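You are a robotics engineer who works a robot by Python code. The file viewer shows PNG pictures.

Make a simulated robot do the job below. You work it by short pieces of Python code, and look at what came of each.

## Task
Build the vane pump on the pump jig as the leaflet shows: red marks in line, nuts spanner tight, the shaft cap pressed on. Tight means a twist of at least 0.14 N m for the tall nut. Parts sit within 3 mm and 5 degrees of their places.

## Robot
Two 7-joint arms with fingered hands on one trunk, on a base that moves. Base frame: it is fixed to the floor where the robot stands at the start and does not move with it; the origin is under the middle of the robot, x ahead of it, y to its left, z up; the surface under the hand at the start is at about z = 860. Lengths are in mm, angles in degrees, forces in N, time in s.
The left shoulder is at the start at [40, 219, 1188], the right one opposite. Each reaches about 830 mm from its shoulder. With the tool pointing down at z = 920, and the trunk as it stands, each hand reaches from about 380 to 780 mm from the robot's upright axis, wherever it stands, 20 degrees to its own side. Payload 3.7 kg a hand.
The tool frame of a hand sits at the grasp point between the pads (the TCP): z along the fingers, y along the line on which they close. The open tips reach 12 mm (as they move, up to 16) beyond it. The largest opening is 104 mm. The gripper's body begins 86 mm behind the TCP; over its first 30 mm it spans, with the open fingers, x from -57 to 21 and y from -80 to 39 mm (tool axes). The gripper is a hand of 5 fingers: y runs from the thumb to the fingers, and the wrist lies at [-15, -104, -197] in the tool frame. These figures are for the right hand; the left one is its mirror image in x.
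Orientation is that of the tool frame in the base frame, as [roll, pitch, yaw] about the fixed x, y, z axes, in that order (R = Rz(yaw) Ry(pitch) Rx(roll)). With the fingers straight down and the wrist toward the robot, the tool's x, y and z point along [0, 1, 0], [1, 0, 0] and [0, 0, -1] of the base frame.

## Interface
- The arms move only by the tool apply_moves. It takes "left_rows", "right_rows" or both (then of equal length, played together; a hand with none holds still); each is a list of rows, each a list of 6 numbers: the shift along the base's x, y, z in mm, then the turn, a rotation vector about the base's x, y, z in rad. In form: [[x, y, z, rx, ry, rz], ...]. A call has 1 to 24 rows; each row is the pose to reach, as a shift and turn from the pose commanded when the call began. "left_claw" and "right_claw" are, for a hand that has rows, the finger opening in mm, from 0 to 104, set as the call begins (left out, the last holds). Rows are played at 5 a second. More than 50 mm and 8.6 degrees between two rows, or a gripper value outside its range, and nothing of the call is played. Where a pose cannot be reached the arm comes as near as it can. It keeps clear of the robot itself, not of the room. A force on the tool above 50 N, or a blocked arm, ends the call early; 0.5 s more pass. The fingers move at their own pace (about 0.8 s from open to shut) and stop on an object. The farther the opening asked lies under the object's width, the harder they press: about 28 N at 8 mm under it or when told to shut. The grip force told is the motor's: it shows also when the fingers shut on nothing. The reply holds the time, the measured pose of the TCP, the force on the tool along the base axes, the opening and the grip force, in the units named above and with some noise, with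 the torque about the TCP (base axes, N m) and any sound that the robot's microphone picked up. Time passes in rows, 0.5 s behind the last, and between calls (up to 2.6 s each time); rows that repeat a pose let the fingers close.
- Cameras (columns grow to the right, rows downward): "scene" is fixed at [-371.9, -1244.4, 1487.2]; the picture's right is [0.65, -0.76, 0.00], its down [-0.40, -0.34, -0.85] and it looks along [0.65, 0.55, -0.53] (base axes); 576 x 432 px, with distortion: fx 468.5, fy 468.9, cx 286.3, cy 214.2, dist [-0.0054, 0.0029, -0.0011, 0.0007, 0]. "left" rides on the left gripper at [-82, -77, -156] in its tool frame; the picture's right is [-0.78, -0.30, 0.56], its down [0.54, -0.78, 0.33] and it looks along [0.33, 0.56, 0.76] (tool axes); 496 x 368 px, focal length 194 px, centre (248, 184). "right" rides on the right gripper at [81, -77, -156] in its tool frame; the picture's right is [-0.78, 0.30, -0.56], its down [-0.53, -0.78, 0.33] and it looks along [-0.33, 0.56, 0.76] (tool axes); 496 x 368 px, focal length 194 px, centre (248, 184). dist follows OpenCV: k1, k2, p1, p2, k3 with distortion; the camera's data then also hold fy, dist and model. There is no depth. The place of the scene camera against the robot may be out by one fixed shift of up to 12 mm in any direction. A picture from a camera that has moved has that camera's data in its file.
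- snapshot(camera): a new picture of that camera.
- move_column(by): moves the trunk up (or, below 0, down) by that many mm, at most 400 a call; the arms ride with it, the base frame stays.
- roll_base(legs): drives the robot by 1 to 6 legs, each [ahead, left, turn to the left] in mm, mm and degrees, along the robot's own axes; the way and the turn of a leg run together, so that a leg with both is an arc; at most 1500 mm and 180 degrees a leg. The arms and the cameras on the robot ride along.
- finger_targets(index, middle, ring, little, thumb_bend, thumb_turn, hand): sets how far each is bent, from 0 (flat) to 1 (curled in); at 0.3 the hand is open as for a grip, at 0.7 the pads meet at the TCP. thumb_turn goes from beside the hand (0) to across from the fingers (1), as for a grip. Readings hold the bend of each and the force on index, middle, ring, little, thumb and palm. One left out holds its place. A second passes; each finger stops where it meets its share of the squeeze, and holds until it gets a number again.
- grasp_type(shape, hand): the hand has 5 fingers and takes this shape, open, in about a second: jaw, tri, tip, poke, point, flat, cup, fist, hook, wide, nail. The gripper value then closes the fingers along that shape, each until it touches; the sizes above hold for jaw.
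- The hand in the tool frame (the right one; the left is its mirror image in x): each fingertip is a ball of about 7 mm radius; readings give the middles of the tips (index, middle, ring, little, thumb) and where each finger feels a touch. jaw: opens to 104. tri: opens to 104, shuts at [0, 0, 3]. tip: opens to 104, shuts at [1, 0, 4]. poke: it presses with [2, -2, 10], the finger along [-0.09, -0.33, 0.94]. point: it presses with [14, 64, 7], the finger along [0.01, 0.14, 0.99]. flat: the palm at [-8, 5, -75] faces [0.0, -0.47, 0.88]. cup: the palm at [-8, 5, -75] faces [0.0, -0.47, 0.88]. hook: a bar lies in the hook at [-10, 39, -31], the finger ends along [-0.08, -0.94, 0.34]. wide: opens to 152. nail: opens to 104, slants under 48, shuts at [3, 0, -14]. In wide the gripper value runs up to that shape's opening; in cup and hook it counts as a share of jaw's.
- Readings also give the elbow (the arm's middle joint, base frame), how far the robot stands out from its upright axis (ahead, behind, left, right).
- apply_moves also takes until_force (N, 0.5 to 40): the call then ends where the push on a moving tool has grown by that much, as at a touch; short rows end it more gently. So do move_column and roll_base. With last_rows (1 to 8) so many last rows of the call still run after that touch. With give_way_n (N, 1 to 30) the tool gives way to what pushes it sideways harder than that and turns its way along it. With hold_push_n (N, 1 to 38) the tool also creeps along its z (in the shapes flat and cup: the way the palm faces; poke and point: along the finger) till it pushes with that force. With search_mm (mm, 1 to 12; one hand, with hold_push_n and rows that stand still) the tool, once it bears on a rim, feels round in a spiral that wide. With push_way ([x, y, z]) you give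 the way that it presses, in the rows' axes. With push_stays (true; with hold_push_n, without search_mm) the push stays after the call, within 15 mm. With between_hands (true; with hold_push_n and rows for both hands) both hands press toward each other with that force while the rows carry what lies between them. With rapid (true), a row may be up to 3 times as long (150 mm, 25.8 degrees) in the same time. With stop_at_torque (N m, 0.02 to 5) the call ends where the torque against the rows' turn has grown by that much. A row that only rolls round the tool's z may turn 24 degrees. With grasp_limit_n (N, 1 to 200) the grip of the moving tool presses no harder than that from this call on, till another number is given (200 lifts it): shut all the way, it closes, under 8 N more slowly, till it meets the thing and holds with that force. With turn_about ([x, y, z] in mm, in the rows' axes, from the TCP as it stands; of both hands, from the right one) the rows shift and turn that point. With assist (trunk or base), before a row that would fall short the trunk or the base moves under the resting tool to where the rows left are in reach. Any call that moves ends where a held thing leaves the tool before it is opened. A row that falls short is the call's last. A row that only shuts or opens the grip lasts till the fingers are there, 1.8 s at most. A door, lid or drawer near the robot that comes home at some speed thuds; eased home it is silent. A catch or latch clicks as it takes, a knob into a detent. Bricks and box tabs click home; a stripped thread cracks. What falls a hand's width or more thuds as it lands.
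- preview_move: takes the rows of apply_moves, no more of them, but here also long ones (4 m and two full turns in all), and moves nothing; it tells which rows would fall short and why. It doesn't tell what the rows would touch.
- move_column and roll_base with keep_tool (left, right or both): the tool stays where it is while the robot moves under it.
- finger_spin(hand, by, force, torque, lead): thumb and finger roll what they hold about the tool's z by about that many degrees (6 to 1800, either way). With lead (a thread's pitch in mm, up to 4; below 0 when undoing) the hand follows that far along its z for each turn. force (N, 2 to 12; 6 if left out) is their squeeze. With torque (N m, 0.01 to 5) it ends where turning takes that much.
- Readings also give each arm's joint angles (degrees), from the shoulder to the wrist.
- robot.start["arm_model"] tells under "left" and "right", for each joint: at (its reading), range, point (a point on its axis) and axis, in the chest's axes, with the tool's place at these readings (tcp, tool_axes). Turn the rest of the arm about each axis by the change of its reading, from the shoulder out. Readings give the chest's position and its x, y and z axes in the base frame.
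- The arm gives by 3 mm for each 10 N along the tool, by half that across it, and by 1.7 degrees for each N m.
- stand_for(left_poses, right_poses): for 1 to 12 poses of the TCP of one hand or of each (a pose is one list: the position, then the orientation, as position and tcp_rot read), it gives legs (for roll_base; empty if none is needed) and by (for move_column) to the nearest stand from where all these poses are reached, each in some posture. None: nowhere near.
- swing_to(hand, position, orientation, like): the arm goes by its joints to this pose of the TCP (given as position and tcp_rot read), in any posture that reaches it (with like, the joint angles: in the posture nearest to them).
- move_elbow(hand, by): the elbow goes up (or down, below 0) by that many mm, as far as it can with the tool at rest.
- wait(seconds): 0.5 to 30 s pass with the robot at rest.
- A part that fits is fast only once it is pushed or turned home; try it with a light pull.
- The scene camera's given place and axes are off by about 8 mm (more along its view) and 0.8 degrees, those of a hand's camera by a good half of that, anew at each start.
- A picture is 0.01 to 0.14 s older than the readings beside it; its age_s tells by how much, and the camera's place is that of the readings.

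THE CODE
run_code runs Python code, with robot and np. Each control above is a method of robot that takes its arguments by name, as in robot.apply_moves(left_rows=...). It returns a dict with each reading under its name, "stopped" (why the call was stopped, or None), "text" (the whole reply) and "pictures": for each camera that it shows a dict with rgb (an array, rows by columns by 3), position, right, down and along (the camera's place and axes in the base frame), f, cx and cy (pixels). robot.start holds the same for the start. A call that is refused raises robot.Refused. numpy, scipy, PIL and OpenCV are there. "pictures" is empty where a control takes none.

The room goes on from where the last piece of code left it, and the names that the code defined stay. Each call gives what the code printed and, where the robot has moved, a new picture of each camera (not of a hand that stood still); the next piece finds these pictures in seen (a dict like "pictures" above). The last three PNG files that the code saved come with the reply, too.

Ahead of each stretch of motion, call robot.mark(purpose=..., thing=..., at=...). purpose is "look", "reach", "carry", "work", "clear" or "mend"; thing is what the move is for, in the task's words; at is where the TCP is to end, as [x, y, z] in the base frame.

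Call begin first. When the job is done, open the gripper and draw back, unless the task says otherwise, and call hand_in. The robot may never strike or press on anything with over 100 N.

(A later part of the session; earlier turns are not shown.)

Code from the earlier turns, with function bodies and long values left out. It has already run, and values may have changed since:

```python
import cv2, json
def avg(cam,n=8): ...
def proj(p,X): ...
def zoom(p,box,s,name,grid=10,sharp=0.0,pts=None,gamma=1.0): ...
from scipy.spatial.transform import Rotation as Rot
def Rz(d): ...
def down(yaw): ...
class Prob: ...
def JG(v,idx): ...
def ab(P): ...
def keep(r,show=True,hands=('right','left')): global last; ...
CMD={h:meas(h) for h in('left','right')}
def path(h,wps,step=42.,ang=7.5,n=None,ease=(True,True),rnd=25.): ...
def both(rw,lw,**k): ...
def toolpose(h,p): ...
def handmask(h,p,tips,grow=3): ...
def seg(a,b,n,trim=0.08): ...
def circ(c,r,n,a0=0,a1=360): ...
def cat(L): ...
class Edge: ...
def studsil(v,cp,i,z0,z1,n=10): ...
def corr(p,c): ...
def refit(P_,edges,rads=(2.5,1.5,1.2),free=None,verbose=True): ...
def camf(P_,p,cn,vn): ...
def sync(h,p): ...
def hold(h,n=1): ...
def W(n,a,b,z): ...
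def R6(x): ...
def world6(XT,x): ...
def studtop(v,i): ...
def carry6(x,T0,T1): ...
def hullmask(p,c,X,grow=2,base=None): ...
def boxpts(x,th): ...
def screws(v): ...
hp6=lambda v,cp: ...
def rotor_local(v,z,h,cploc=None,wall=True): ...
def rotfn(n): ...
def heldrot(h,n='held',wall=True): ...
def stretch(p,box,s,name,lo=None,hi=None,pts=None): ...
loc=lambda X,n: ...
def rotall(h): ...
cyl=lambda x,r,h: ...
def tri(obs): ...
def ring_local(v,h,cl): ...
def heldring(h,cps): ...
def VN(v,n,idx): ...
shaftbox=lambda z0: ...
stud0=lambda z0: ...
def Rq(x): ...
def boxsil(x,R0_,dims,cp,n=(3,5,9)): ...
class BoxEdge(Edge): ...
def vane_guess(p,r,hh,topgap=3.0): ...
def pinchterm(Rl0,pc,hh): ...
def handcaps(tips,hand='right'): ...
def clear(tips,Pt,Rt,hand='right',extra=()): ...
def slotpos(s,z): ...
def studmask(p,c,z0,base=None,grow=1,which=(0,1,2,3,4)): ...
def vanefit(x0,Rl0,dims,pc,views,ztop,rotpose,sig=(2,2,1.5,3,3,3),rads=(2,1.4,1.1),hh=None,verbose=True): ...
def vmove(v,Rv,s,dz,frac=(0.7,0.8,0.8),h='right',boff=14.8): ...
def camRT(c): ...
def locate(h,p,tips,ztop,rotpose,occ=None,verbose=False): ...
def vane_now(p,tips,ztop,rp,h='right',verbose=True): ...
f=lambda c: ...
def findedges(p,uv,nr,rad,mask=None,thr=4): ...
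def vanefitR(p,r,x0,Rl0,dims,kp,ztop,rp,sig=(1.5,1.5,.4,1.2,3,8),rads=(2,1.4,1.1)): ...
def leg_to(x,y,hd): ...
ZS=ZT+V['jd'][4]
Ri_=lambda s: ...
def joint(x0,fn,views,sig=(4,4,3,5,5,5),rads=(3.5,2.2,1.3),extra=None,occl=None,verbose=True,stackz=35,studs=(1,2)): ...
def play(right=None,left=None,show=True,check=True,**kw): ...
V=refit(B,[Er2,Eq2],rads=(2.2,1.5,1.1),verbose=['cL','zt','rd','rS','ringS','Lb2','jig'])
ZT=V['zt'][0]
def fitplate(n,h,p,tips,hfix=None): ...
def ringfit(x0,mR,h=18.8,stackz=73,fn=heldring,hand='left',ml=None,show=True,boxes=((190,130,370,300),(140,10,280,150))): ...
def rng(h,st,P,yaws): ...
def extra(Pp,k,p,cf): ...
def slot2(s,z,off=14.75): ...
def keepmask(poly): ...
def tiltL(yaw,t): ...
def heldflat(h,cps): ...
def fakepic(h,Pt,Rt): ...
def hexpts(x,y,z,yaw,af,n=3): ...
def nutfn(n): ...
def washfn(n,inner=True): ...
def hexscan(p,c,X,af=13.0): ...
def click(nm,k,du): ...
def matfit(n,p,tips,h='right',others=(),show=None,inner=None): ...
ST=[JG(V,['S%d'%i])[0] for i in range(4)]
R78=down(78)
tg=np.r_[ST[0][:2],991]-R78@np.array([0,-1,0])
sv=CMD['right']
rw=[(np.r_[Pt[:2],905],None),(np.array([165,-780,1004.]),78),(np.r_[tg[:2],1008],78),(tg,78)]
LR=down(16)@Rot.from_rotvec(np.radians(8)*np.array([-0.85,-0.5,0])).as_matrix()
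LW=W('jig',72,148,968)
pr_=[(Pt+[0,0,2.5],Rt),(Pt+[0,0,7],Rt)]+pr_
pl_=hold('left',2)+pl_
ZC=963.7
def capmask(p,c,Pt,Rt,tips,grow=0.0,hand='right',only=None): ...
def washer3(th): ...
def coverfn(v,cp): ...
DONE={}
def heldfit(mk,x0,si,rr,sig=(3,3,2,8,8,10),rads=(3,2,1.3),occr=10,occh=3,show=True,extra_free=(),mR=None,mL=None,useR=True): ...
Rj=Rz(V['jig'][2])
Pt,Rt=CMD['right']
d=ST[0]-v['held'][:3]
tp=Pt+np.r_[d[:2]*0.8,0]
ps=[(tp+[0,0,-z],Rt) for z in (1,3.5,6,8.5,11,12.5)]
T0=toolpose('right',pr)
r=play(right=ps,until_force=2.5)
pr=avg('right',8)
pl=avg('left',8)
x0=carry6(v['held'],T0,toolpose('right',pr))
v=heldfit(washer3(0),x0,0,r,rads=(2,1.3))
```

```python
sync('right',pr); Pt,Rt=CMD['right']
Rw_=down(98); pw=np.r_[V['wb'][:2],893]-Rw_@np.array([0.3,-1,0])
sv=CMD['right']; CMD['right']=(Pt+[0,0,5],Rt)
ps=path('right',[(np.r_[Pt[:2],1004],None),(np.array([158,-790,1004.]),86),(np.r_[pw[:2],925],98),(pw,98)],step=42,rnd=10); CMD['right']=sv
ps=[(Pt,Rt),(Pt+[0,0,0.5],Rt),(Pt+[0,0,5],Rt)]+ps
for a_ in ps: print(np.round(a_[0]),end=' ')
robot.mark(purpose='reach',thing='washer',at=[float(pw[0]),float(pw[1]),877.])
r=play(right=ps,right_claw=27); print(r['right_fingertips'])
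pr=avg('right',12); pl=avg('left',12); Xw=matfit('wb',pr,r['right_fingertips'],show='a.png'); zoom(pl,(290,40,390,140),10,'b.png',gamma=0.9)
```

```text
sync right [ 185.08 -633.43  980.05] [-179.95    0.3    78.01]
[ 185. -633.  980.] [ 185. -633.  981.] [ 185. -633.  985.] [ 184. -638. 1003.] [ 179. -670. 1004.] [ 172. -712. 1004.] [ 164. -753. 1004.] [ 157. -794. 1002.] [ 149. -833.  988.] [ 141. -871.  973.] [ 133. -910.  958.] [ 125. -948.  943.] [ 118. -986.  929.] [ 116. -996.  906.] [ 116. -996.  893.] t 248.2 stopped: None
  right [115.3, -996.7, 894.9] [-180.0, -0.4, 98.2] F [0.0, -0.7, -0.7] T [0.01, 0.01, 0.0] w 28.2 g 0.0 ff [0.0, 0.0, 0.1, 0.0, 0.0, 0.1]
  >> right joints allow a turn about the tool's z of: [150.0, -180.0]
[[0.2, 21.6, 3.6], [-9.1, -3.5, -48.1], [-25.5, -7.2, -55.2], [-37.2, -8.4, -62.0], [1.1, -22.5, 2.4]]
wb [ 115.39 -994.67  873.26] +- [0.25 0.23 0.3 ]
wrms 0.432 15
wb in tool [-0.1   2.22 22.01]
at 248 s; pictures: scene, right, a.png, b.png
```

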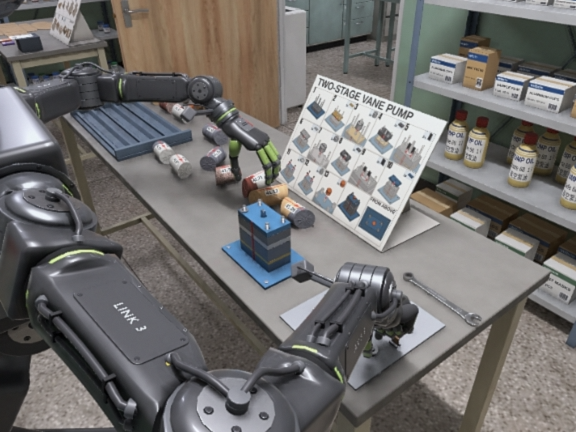

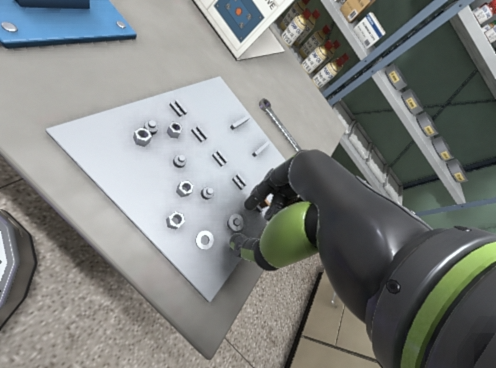

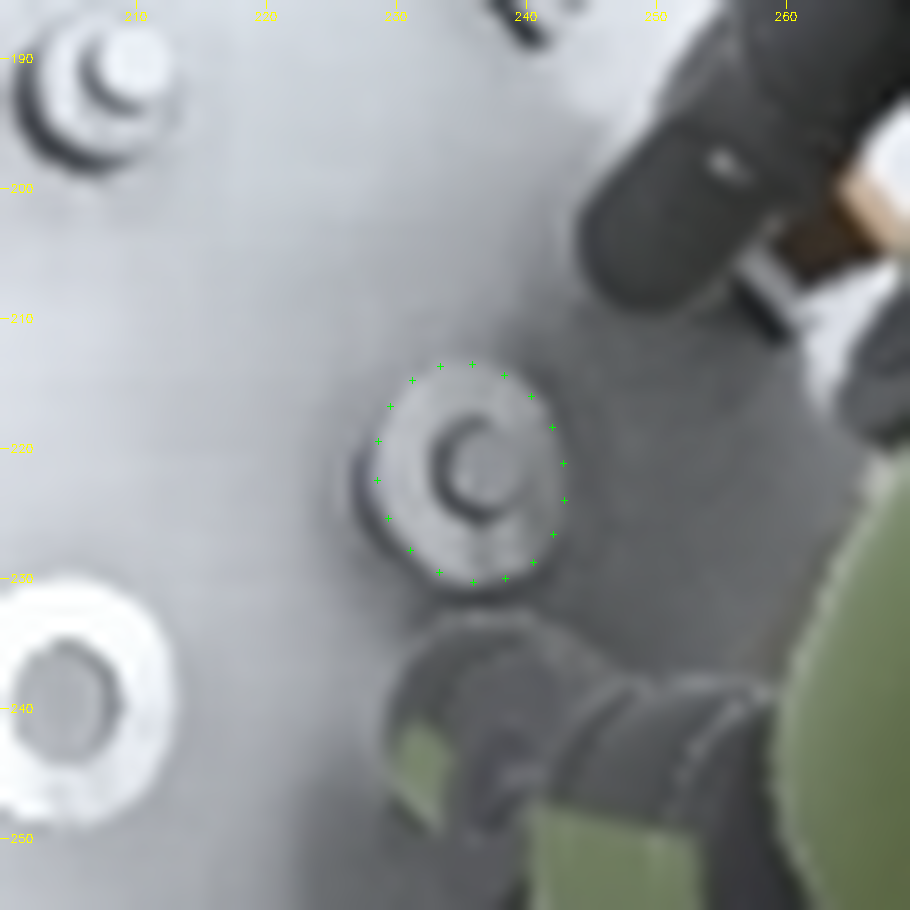

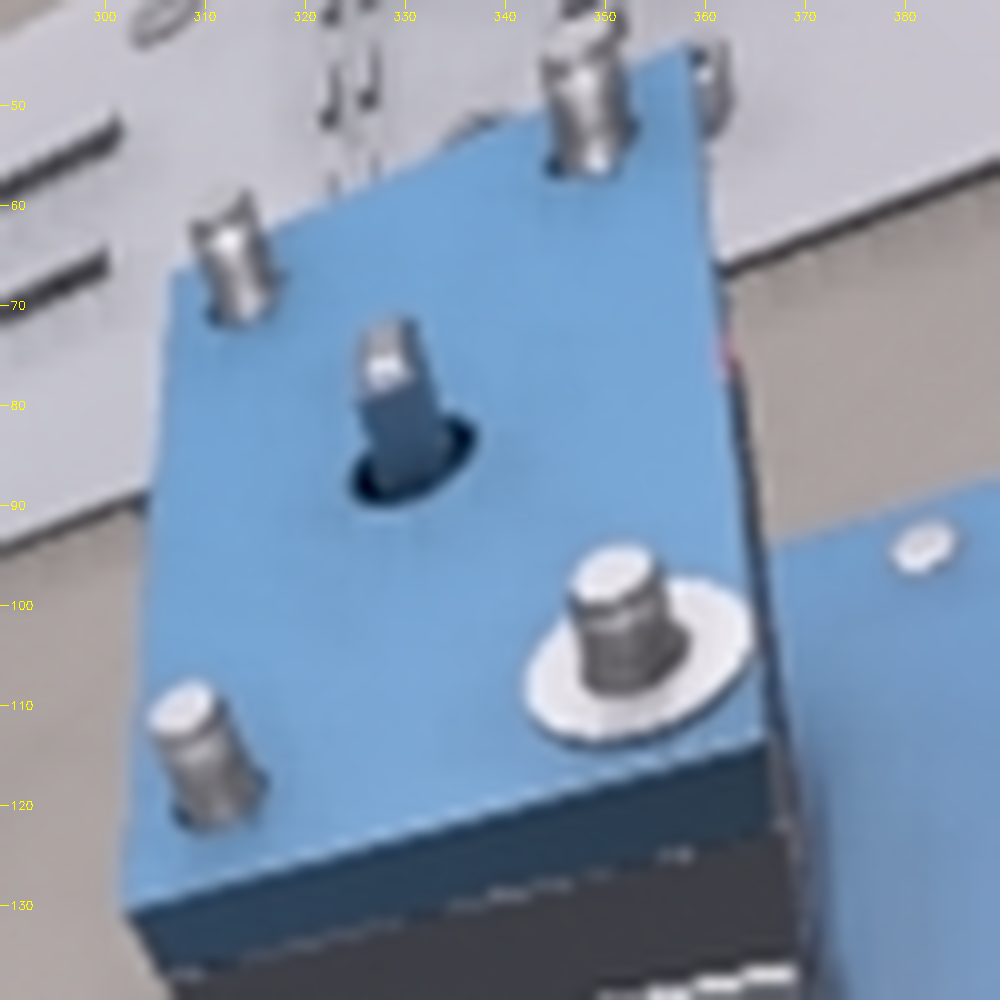

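```python
L_clear=pl; DONE[0]=3
sync('right',pr); Pt,Rt=CMD['right']; pk=np.r_[Xw[:2],876.9]-Rt@np.array([0.4,-0.3,0])
robot.mark(purpose='reach',thing='washer',at=pk.tolist())
ps=[(np.r_[pk[:2],z],Rt) for z in (890,883,878.8,876.9)]
r=play(right=ps)
pr=avg('right',8); Xw=matfit('wb',pr,r['right_fingertips'],show='a.png'); print(r['right_fingertips'],r.get('right_touch'),toolpose('right',pr)[0])
```

```text
sync right [ 113.15 -995.04  895.26] [179.87  -0.42  97.98]
t 249.4 stopped: None
  right [118.5, -997.5, 877.9] [-180.0, -0.4, 98.2] F [-0.7, 0.8, 2.2] T [-0.02, 0.02, -0.03] w 28.2 g 0.1 ff [0.9, 0.0, 0.0, 0.0, 1.6, 0.0]
  >> right joints allow a turn about the tool's z of: [150.0, -180.0]
wb [ 116.1  -994.54  873.27] +- [0.27 0.25 0.3 ]
wrms 0.556 12
wb in tool [ 2.39 -2.54  3.01]
[[-0.4, 20.4, 4.0], [-9.1, -3.5, -48.1], [-25.5, -7.2, -55.2], [-37.2, -8.4, -62.0], [1.1, -22.5, 2.4]] [[2.8, 22.7, 11.7], None, None, None, [4.3, -25.5, 12.2]] [ 118.94 -996.58  876.26]
at 249 s; pictures: scene, right, a.png
```

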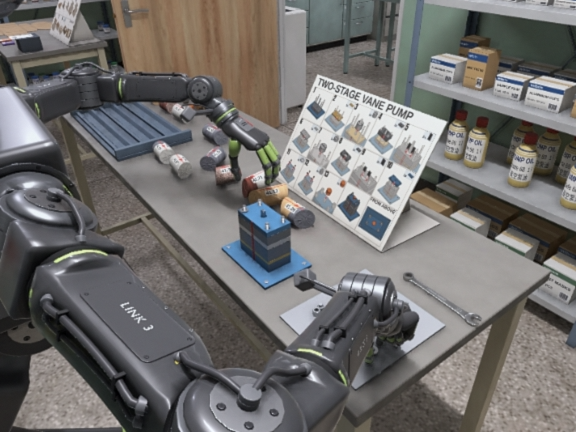

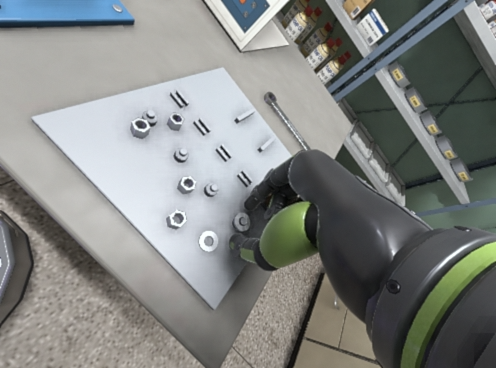

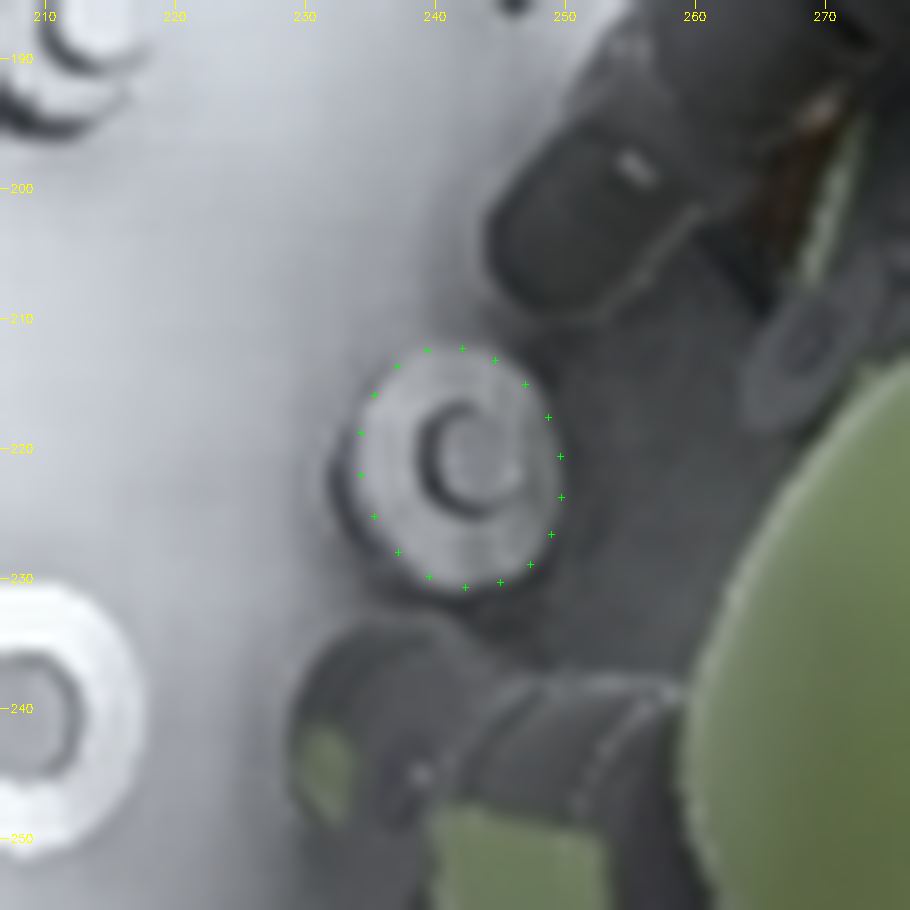

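```python
sync('right',pr); Pt,Rt=CMD['right']; Pq=Pt+Rt@np.array([1.4,-0.6,-0.5])
r=play(right=[(Pt+Rt@np.array([0.7,-0.3,-0.5]),Rt)]+[(Pq,Rt)]*3,right_claw=0,grasp_limit_n=5)
print(r['right_fingertips'],r.get('right_touch'))
pr=avg('right',8); Xw=matfit('wb',pr,r['right_fingertips'],show='a.png')
```

```text
sync right [ 118.94 -996.58  876.26] [179.94  -0.5   97.89]
t 250.7 stopped: None
  right [116.2, -996.4, 876.6] [-180.0, -0.4, 98.2] F [-1.2, 0.4, 2.1] T [-0.02, 0.01, 0.0] w 14.6 g 4.8 ff [5.2, 0.0, 0.0, 0.0, 6.9, 0.0]
  >> right joints allow a turn about the tool's z of: [150.0, -180.0]
[[-0.1, 12.9, 3.6], [-8.5, -4.3, -50.4], [-24.9, -7.1, -58.2], [-35.7, -8.4, -64.1], [-0.6, -14.2, 2.5]] [[0.6, 9.0, 3.2], None, None, None, [0.5, -11.5, 5.6]]
wb [ 115.99 -995.82  873.26] +- [0.48 0.29 0.3 ]
wrms 0.213 5
wb in tool [ 1.16 -0.56  3.68]
at 251 s; pictures: scene, right, a.png
```

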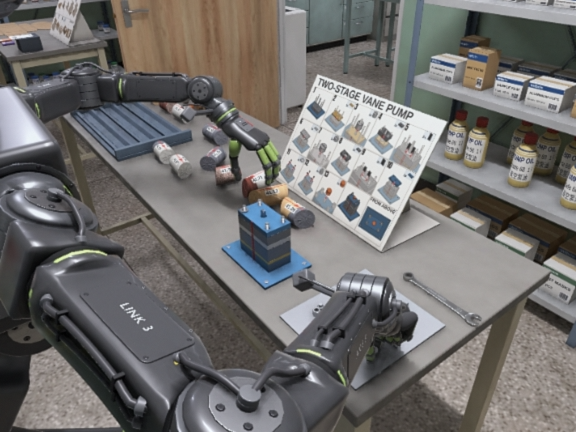

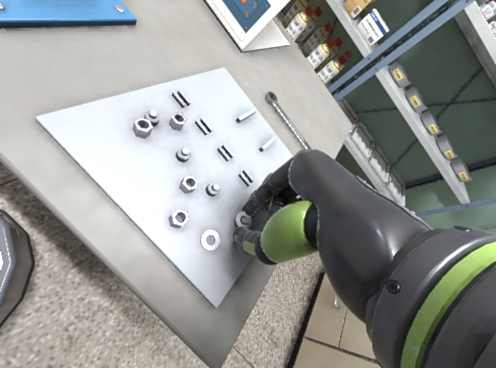

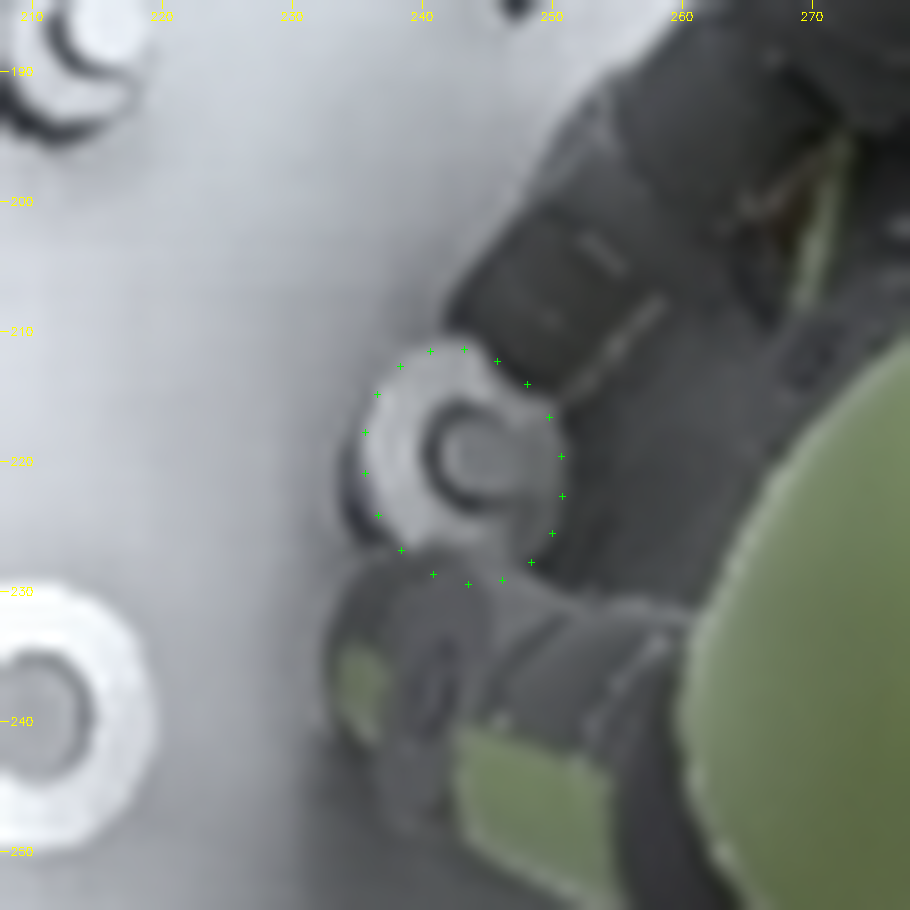

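```python
sync('right',pr); Pt,Rt=CMD['right']
tg=np.r_[ST[1][:2],991]-R78@np.array([1.0,-1.5,0])
sv=CMD['right']; CMD['right']=(Pt+[0,0,7],Rt)
ps=path('right',[(np.r_[Pt[:2],908],None),(np.array([152,-800,1003.]),83),(np.r_[tg[:2],1008],78),(tg,78)],step=40,rnd=10); CMD['right']=sv
ps=[(Pt+[0,0,2.5],Rt),(Pt+[0,0,7],Rt)]+ps
robot.mark(purpose='carry',thing='washer',at=[float(tg[0]),float(tg[1]),979.])
r=play(right=ps); print(r['right_fingertips'],r.get('right_touch'))
pr=avg('right',10); pl=avg('left',10)
tp_=np.array(r['right_fingertips']); Pt,Rt=toolpose('right',pr); x0=np.r_[Pt+Rt@np.array([1.0,(tp_[0,1]+tp_[4,1])/2-0.4,3.0]),0,0,0]
v=heldfit(washer3(0),x0,1,r)
```

```text
sync right [ 116.71 -996.92  876.93] [-179.97   -0.43   97.88]
t 254.4 stopped: None
  right [166.6, -712.3, 990.5] [-179.9, 0.2, 78.1] F [-1.1, -0.5, -0.5] T [0.01, 0.02, -0.01] w 14.2 g 5.4 ff [4.7, 0.0, 0.0, 0.0, 4.8, 0.0]
  >> right joints allow a turn about the tool's z of: [90.0, -240.0]
[[-0.1, 12.9, 3.6], [-8.4, -2.5, -57.2], [-25.2, -5.7, -62.8], [-37.2, -5.8, -68.6], [-0.6, -14.2, 2.5]] [[-0.5, 7.8, 3.4], None, None, None, [0.6, -7.7, 2.7]]
held [ 165.54 -707.74  990.54    6.42    2.42    8.17] +- [0.18 0.33 0.26 1.03 1.55 4.9 ]
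vw0 [-0.01 -0.04 -0.02 -0.6   1.06  1.26  0.    0.   -0.  ] +- [0.08 0.07 0.06 0.29 0.3  0.36 0.   0.   0.  ]
vw1 [ 0.04  0.08 -0.11 -0.55 -0.39  0.39 -0.   -0.    0.  ] +- [0.06 0.07 0.05 0.28 0.28 0.29 0.   0.   0.  ]
wrms 0.593 321
rel stud 1 (a,b,z) [-1.25  6.09 11.56] tilt(a,b axes) [ 5.19  4.49 -0.  ] in tool [ 3.04 -2.2   1.26]
at 254 s; pictures: scene, right, a.png, b.png
```

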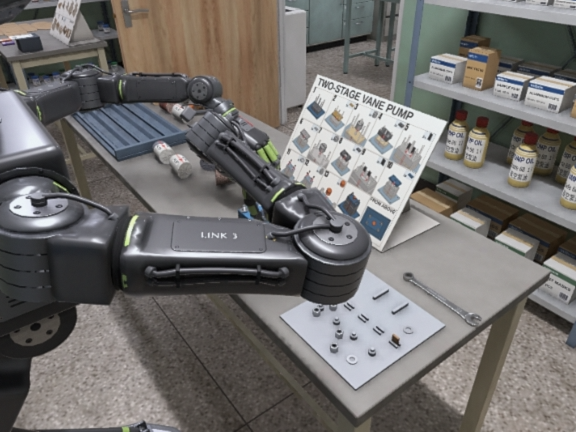

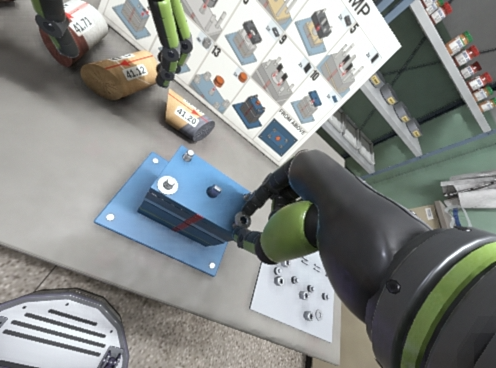

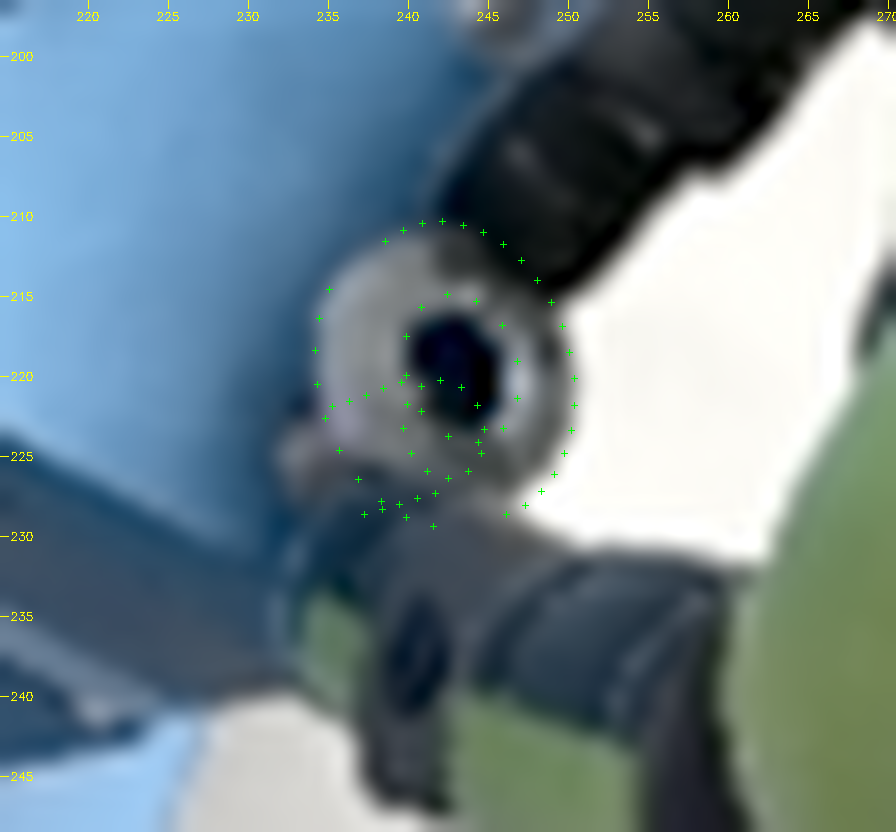

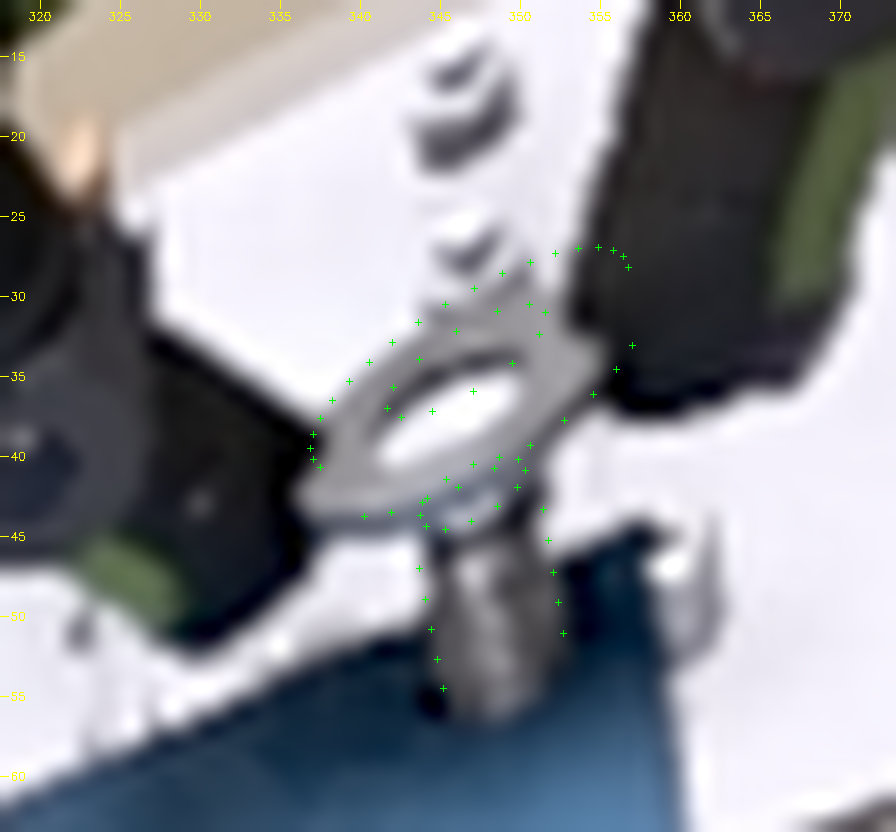

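```python
cR_=corr(pr,V['cR']+v['vw0']); cL_=corr(pl,V['cL']+v['vw1'])
X,e=tri([(cR_,np.array([243.4,219.6])),(cL_,np.array([345.4,37.0]))]); print(X,e,Rj.T@(X-ST[1]))
x0=np.r_[X,-8,0,0]
v=heldfit(washer3(0),x0,1,r,rads=(1.6,1.3,1.1),sig=(2,2,2,10,10,10))
```

```text
[ 166.66 -709.65  987.4 ] [[0.04, -0.04], [0.05, 0.01]] [0.24 4.46 8.43]
held [ 166.68 -709.41  988.     -3.97    6.58  -13.82] +- [0.15 0.34 0.27 1.7  1.85 4.56]
vw0 [-0.01 -0.04 -0.03 -0.55  1.02  1.19  0.    0.   -0.  ] +- [0.08 0.07 0.06 0.28 0.3  0.36 0.   0.   0.  ]
vw1 [ 0.05  0.09 -0.09 -0.6  -0.39  0.38 -0.   -0.    0.  ] +- [0.06 0.07 0.05 0.28 0.28 0.29 0.   0.   0.  ]
wrms 0.56 315
rel stud 1 (a,b,z) [0.21 4.69 9.02] tilt(a,b axes) [-3.76  6.71  0.  ] in tool [ 1.64 -0.74  3.8 ]
at 254 s; pictures: a.png, b.png
```

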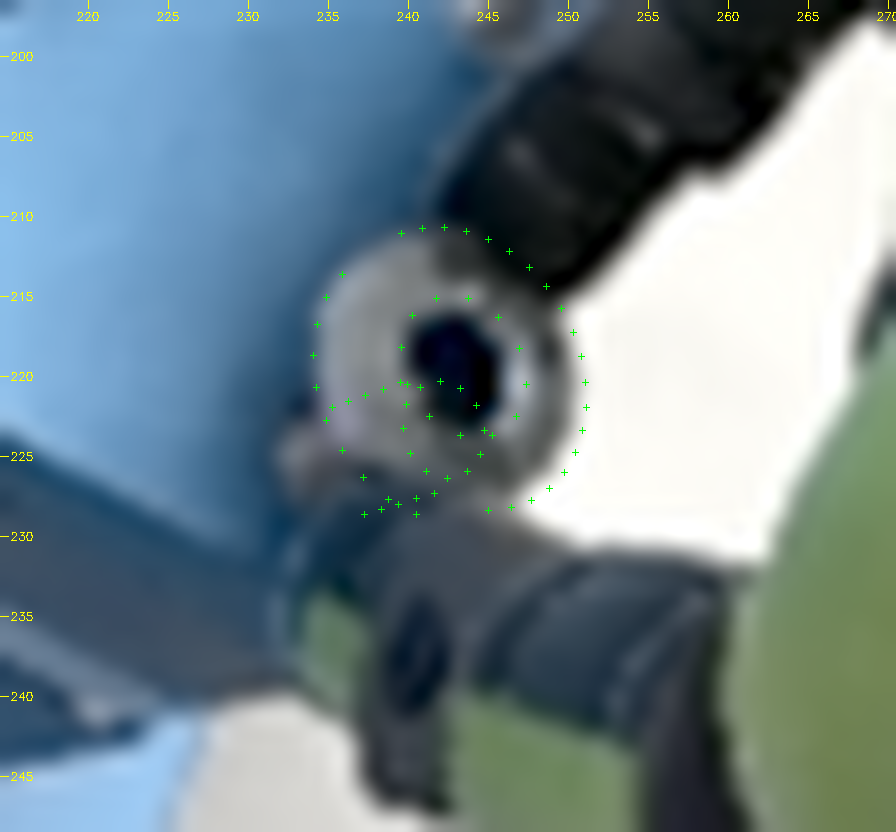

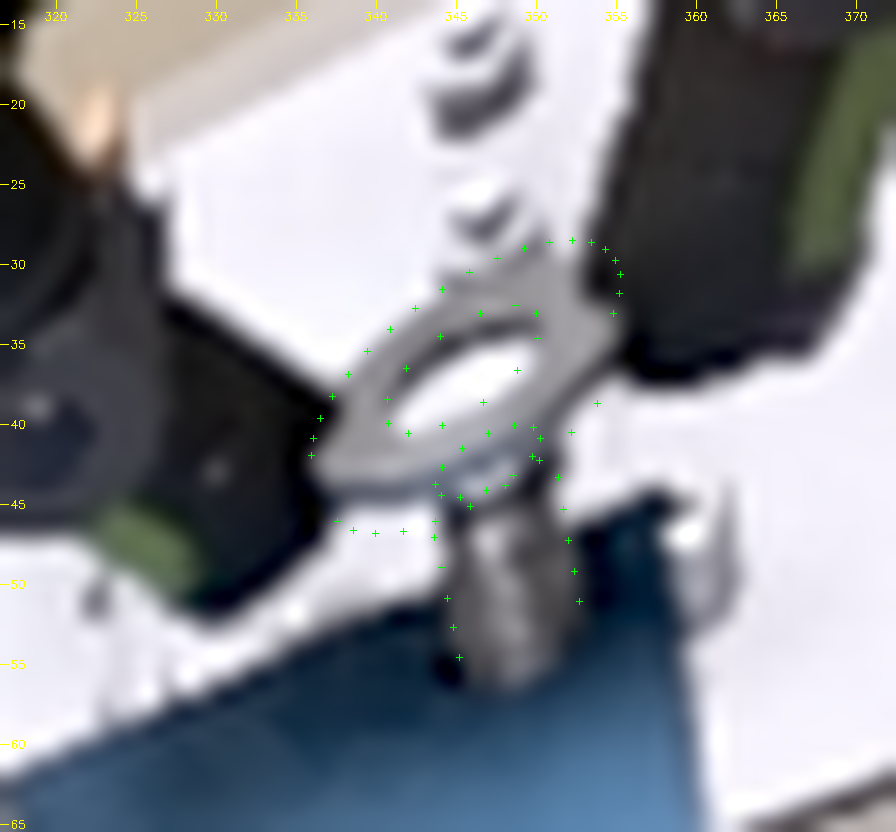

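```python
V['wt']=np.array([1.8]); held=v['held'].copy(); held[:3]=(held[:3]+X)/2
Pt,Rt=CMD['right']; d=ST[1]-held[:3]; tp=Pt+np.r_[d[:2]*0.72,0]
T0=toolpose('right',pr); r=play(right=[(Pt+(tp-Pt)*0.6+[0,0,-1],Rt),(tp+[0,0,-2.5],Rt),(tp+[0,0,-4.5],Rt)])
pr=avg('right',8); pl=avg('left',8); x0=carry6(held,T0,toolpose('right',pr))
v=heldfit(washer3(0),x0,1,r,rads=(1.6,1.3,1.1),sig=(1.5,1.5,1.5,3,3,10))
```

```text
t 255.5 stopped: None
  right [167.2, -716.9, 986.3] [-179.8, 0.2, 78.3] F [-0.7, 0.2, -0.1] T [0.0, -0.02, -0.01] w 14.2 g 5.3 ff [4.7, 0.0, 0.0, 0.0, 4.8, 0.0]
  >> right joints allow a turn about the tool's z of: [90.0, -240.0]
held [ 166.27 -713.83  982.94   -5.05    4.93  -22.76] +- [0.15 0.33 0.26 1.55 1.36 3.02]
vw0 [ 0.   -0.02  0.03 -0.55  1.39  0.54  0.    0.   -0.  ] +- [0.07 0.07 0.06 0.27 0.29 0.33 0.   0.   0.  ]
vw1 [ 0.03  0.1  -0.12 -0.62 -0.49  0.37 -0.   -0.    0.  ] +- [0.06 0.07 0.05 0.28 0.28 0.29 0.   0.   0.  ]
wrms 0.595 318
rel stud 1 (a,b,z) [0.74 0.28 3.96] tilt(a,b axes) [-4.05  5.78 -0.  ] in tool [ 2.02 -1.38  3.44]
at 255 s; pictures: scene, right, a.png, b.png
```

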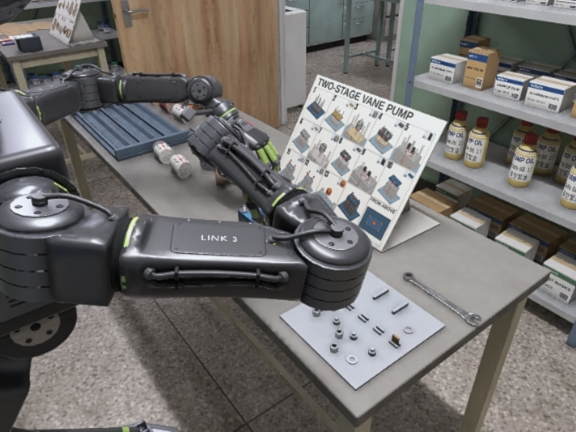

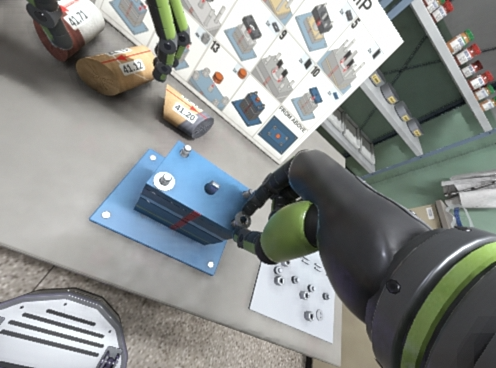

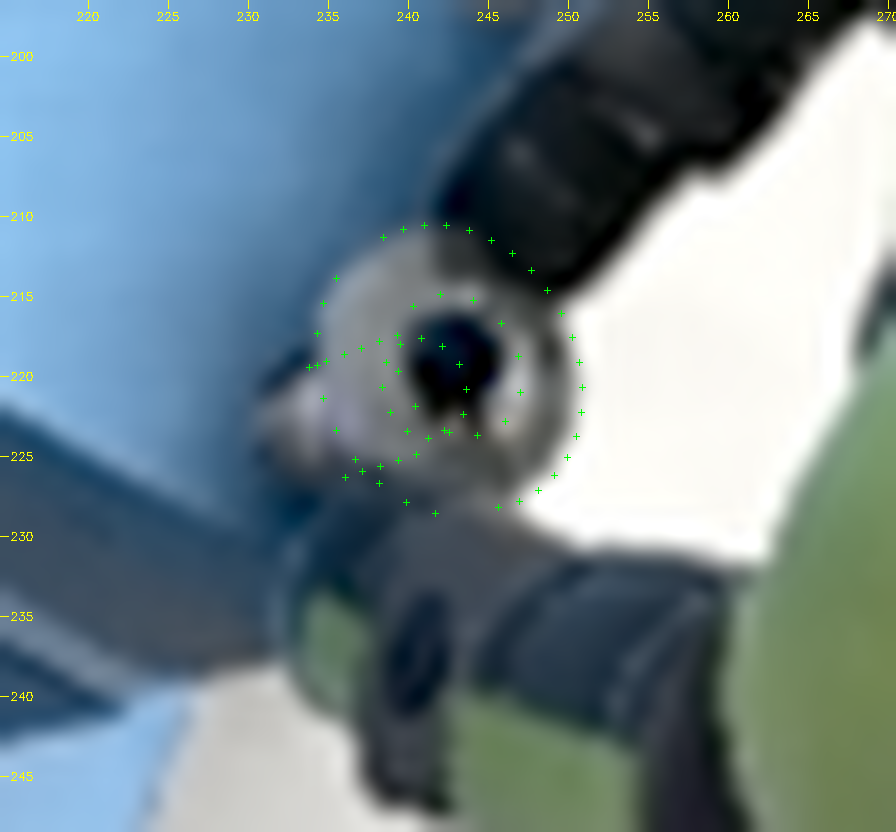

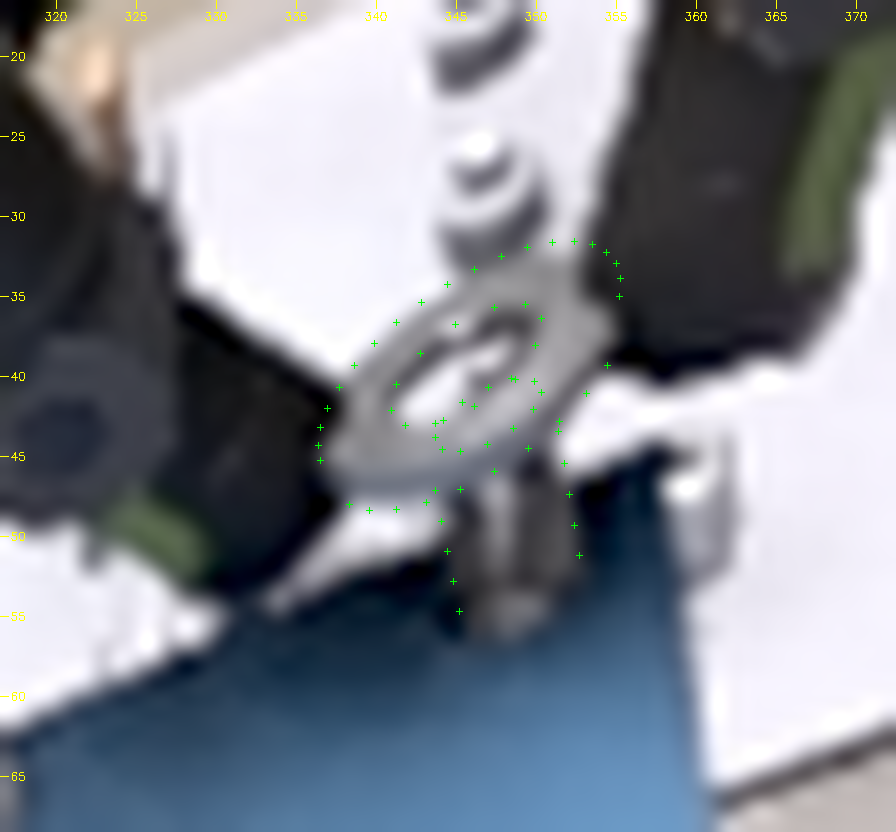

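```python
Pt,Rt=CMD['right']; d=ST[1]-v['held'][:3]; tp=Pt+np.r_[d[:2]*0.5,0]
ps=[(tp+[0,0,-z],Rt) for z in (1,3,5,6.8)]
T0=toolpose('right',pr); r=play(right=ps,until_force=2.5); print(r['right_fingertips'],r.get('right_touch'))
pr=avg('right',8); pl=avg('left',8); x0=carry6(v['held'],T0,toolpose('right',pr))
v=heldfit(washer3(0),x0,1,r,rads=(1.6,1.3),sig=(1.5,1.5,1.5,3,3,10))
```

```text
t 257.1 stopped: stopped in row 4 (right hand): the force on the tool changed by as much as was asked; the commanded pose now lies on the row's line, as far along as the tool got
  right [166.1, -717.4, 981.8] [-179.8, 0.3, 78.3] F [-0.5, 0.5, 0.6] T [-0.01, 0.02, 0.02] w 14.2 g 5.1 ff [5.5, 0.0, 0.0, 0.1, 5.0, 0.0]
  >> right joints allow a turn about the tool's z of: [90.0, -240.0] | stopped in row 4 (right hand): the force on the tool changed by as much as was asked; the commanded pose now lies on the row's line, as far along as the tool got
[[-0.1, 12.9, 3.6], [-8.4, -2.5, -57.2], [-25.2, -5.7, -62.8], [-37.2, -5.8, -68.6], [-0.6, -14.2, 2.5]] [[0.9, 9.1, 4.5], None, None, None, [-0.4, -8.0, 3.2]]
held [ 165.18 -713.26  978.37    3.45    3.01  -19.45] +- [0.18 0.36 0.29 1.04 1.48 5.95]
vw0 [-0.01 -0.15 -0.01 -0.75  1.14 -0.14 -0.    0.   -0.  ] +- [0.08 0.07 0.06 0.27 0.29 0.33 0.   0.   0.  ]
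vw1 [ 0.06  0.1  -0.08 -0.64 -0.42  0.41 -0.   -0.    0.  ] +- [0.06 0.07 0.06 0.28 0.29 0.29 0.   0.   0.  ]
wrms 0.602 299
rel stud 1 (a,b,z) [-0.45  0.61 -0.61] tilt(a,b axes) [3.81 2.54 0.  ] in tool [ 3.51 -2.3   2.08]
at 257 s; pictures: scene, right, a.png, b.png
```

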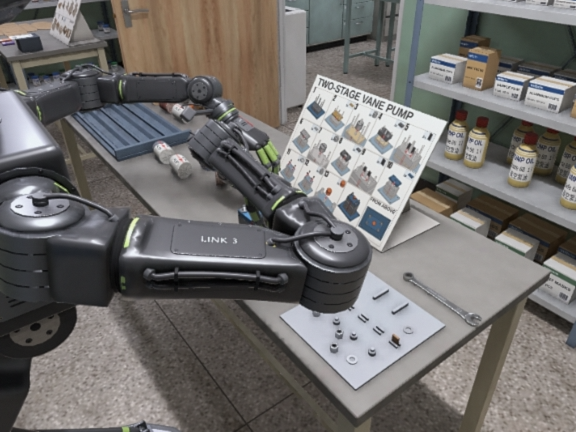

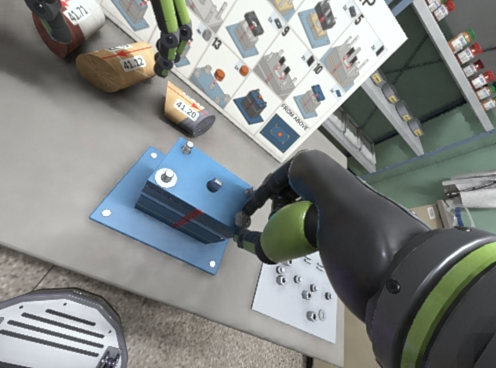

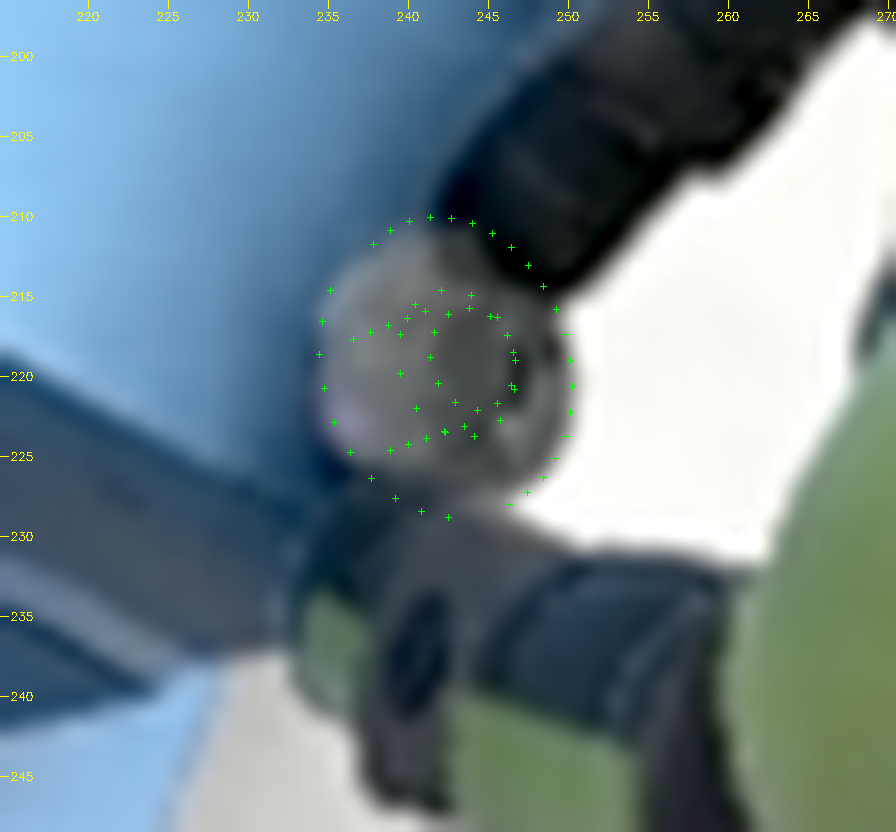

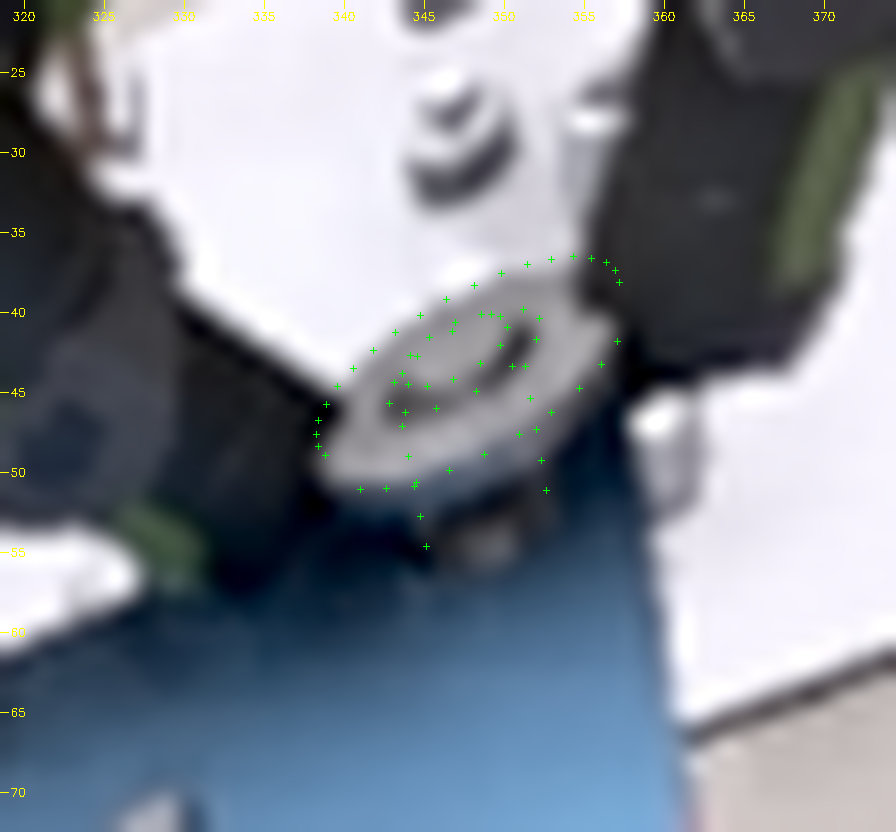

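```python
sync('right',pr); Pt,Rt=CMD['right']
robot.mark(purpose='clear',thing='washer',at=[float(Pt[0]),float(Pt[1]-40),1004.])
ps=[(Pt+[0,0,-0.5],Rt),(Pt+[0,0,-0.5],Rt),(Pt+[0,0,6],Rt),(Pt+[0,-2,20],Rt),(Pt+[-2,-20,24],Rt),(Pt+[-6,-45,22],Rt)]
r=play(right=ps,right_claw=26)
robot.mark(purpose='reach',thing='washer',at=[81.8,-979.3,868.])
r=keep(robot.grasp_type(shape='nail',hand='right'),hands=('right',)); print(r['right_fingertips'],r['right_bend'])
pl=avg('left',10); zoom(pl,(290,30,390,130),10,'b.png',gamma=0.9)
```

```text
sync right [ 166.72 -717.16  980.46] [-179.88    0.17   78.29]
t 259.6 stopped: None
  right [159.0, -763.0, 1001.9] [-179.8, 0.2, 78.3] F [0.5, 0.0, 0.2] T [0.02, 0.0, 0.0] w 25.3 g 0.1 ff [0.0, 0.1, 0.0, 0.0, 0.0, 0.1]
  >> right joints allow a turn about the tool's z of: [120.0, -240.0]
t 260.5 stopped: None
  right [159.3, -762.9, 1002.0] [-179.8, 0.2, 78.3] F [0.9, 0.3, 0.0] T [-0.01, 0.01, 0.0] w 97.3 g 0.1 ff [0.0, 0.0, 0.0, 0.1, 0.0, 0.1]
[[0.5, 58.2, 2.2], [-8.6, -4.6, -48.0], [-25.7, -7.3, -55.8], [-35.3, -7.9, -62.7], [0.1, -59.6, 2.2]] [0.3, 0.93, 0.95, 0.96, 0.35, 0.98]
at 263 s; pictures: scene, right, b.png
```

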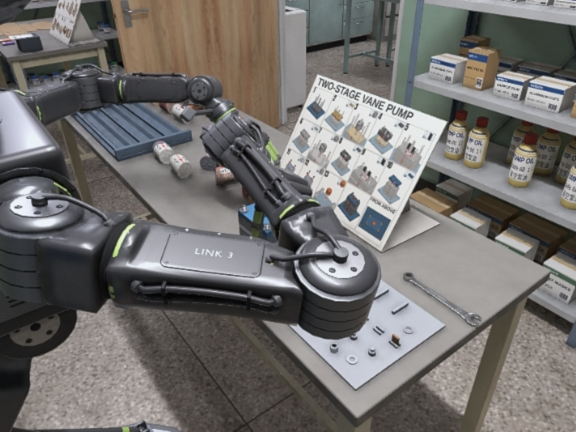

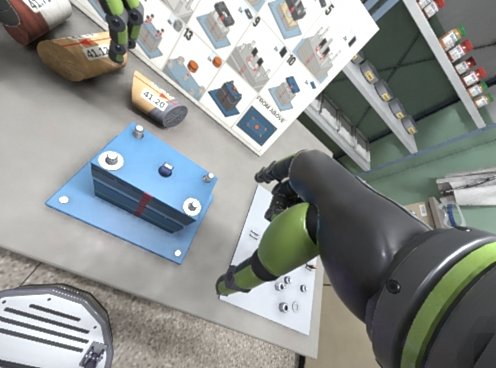

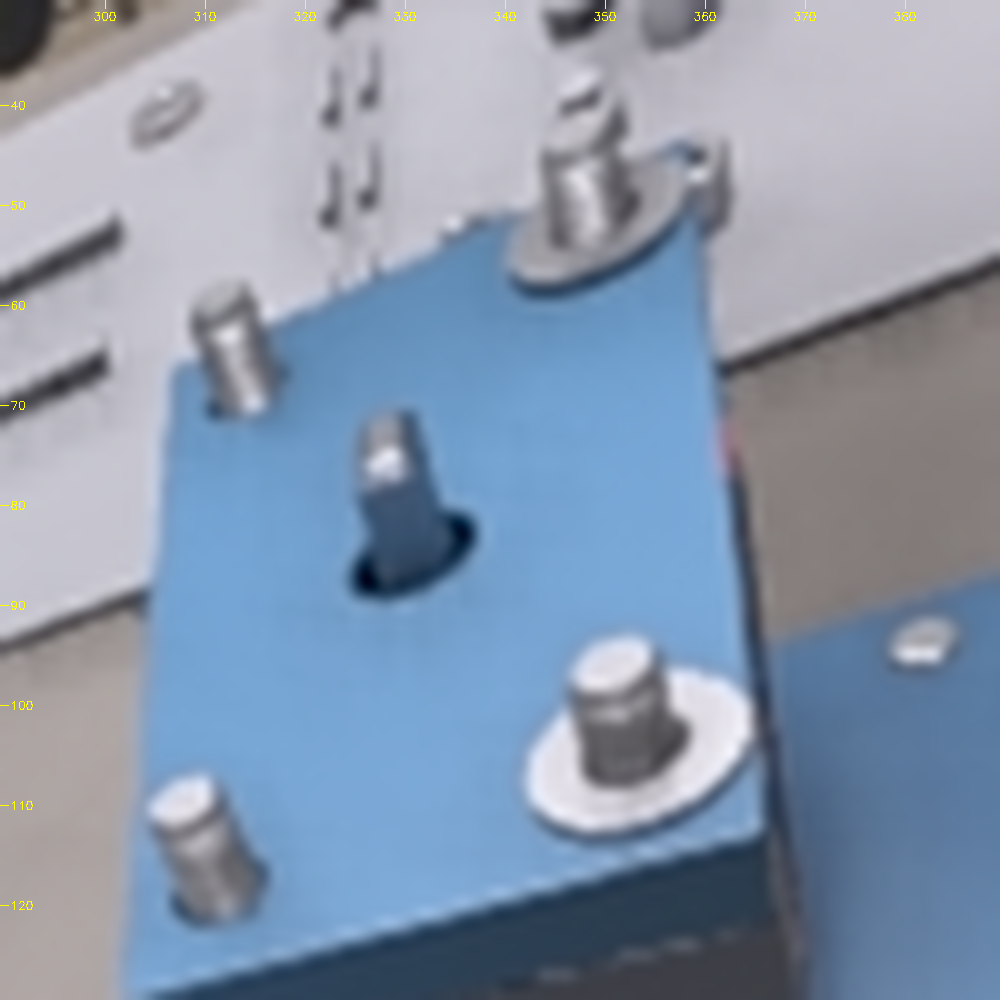

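```python
DONE[1]=3
Rw_=down(110); pw=np.r_[V['wf1'][:2],888]-Rw_@np.array([2,0,0])
ps=path('right',[(np.r_[pw[:2],925],110),(pw,110)],step=42,rnd=10)
robot.mark(purpose='reach',thing='washer',at=[float(pw[0]),float(pw[1]),868.])
r=play(right=ps,right_claw=28.5); print(r['right_fingertips'],r['right_bend'])
pr=avg('right',12); pl=avg('left',8); ps_=avg('scene',8); Xw=matfit('wf1',pr,r['right_fingertips'],show='a.png')
zoom(ps_,(340,250,460,370),8,'b.png',gamma=0.8); zoom(pl,(270,0,350,60),12,'c.png',gamma=0.8)
```

```text
t 266.6 stopped: None
  right [202.1, -1019.9, 887.0] [-180.0, 0.0, 109.6] F [0.1, 0.4, -0.4] T [0.01, 0.0, 0.05] w 29.4 g 0.1 ff [0.0, 0.0, 0.0, 0.0, 0.0, 0.0]
  >> right joints allow a turn about the tool's z of: [210.0, -90.0]
[[2.1, 22.1, -13.5], [-8.6, -3.9, -46.5], [-25.7, -7.3, -55.8], [-35.3, -7.9, -62.7], [2.1, -23.2, -15.0]] [0.7, 0.93, 0.95, 0.96, 0.5, 1.0]
wf1 [  201.92 -1015.56   865.03] +- [0.24 0.17 0.3 ]
wrms 0.618 26
wf1 in tool [ 3.52  1.66 22.91]
at 267 s; pictures: scene, right, a.png, b.png, c.png
```

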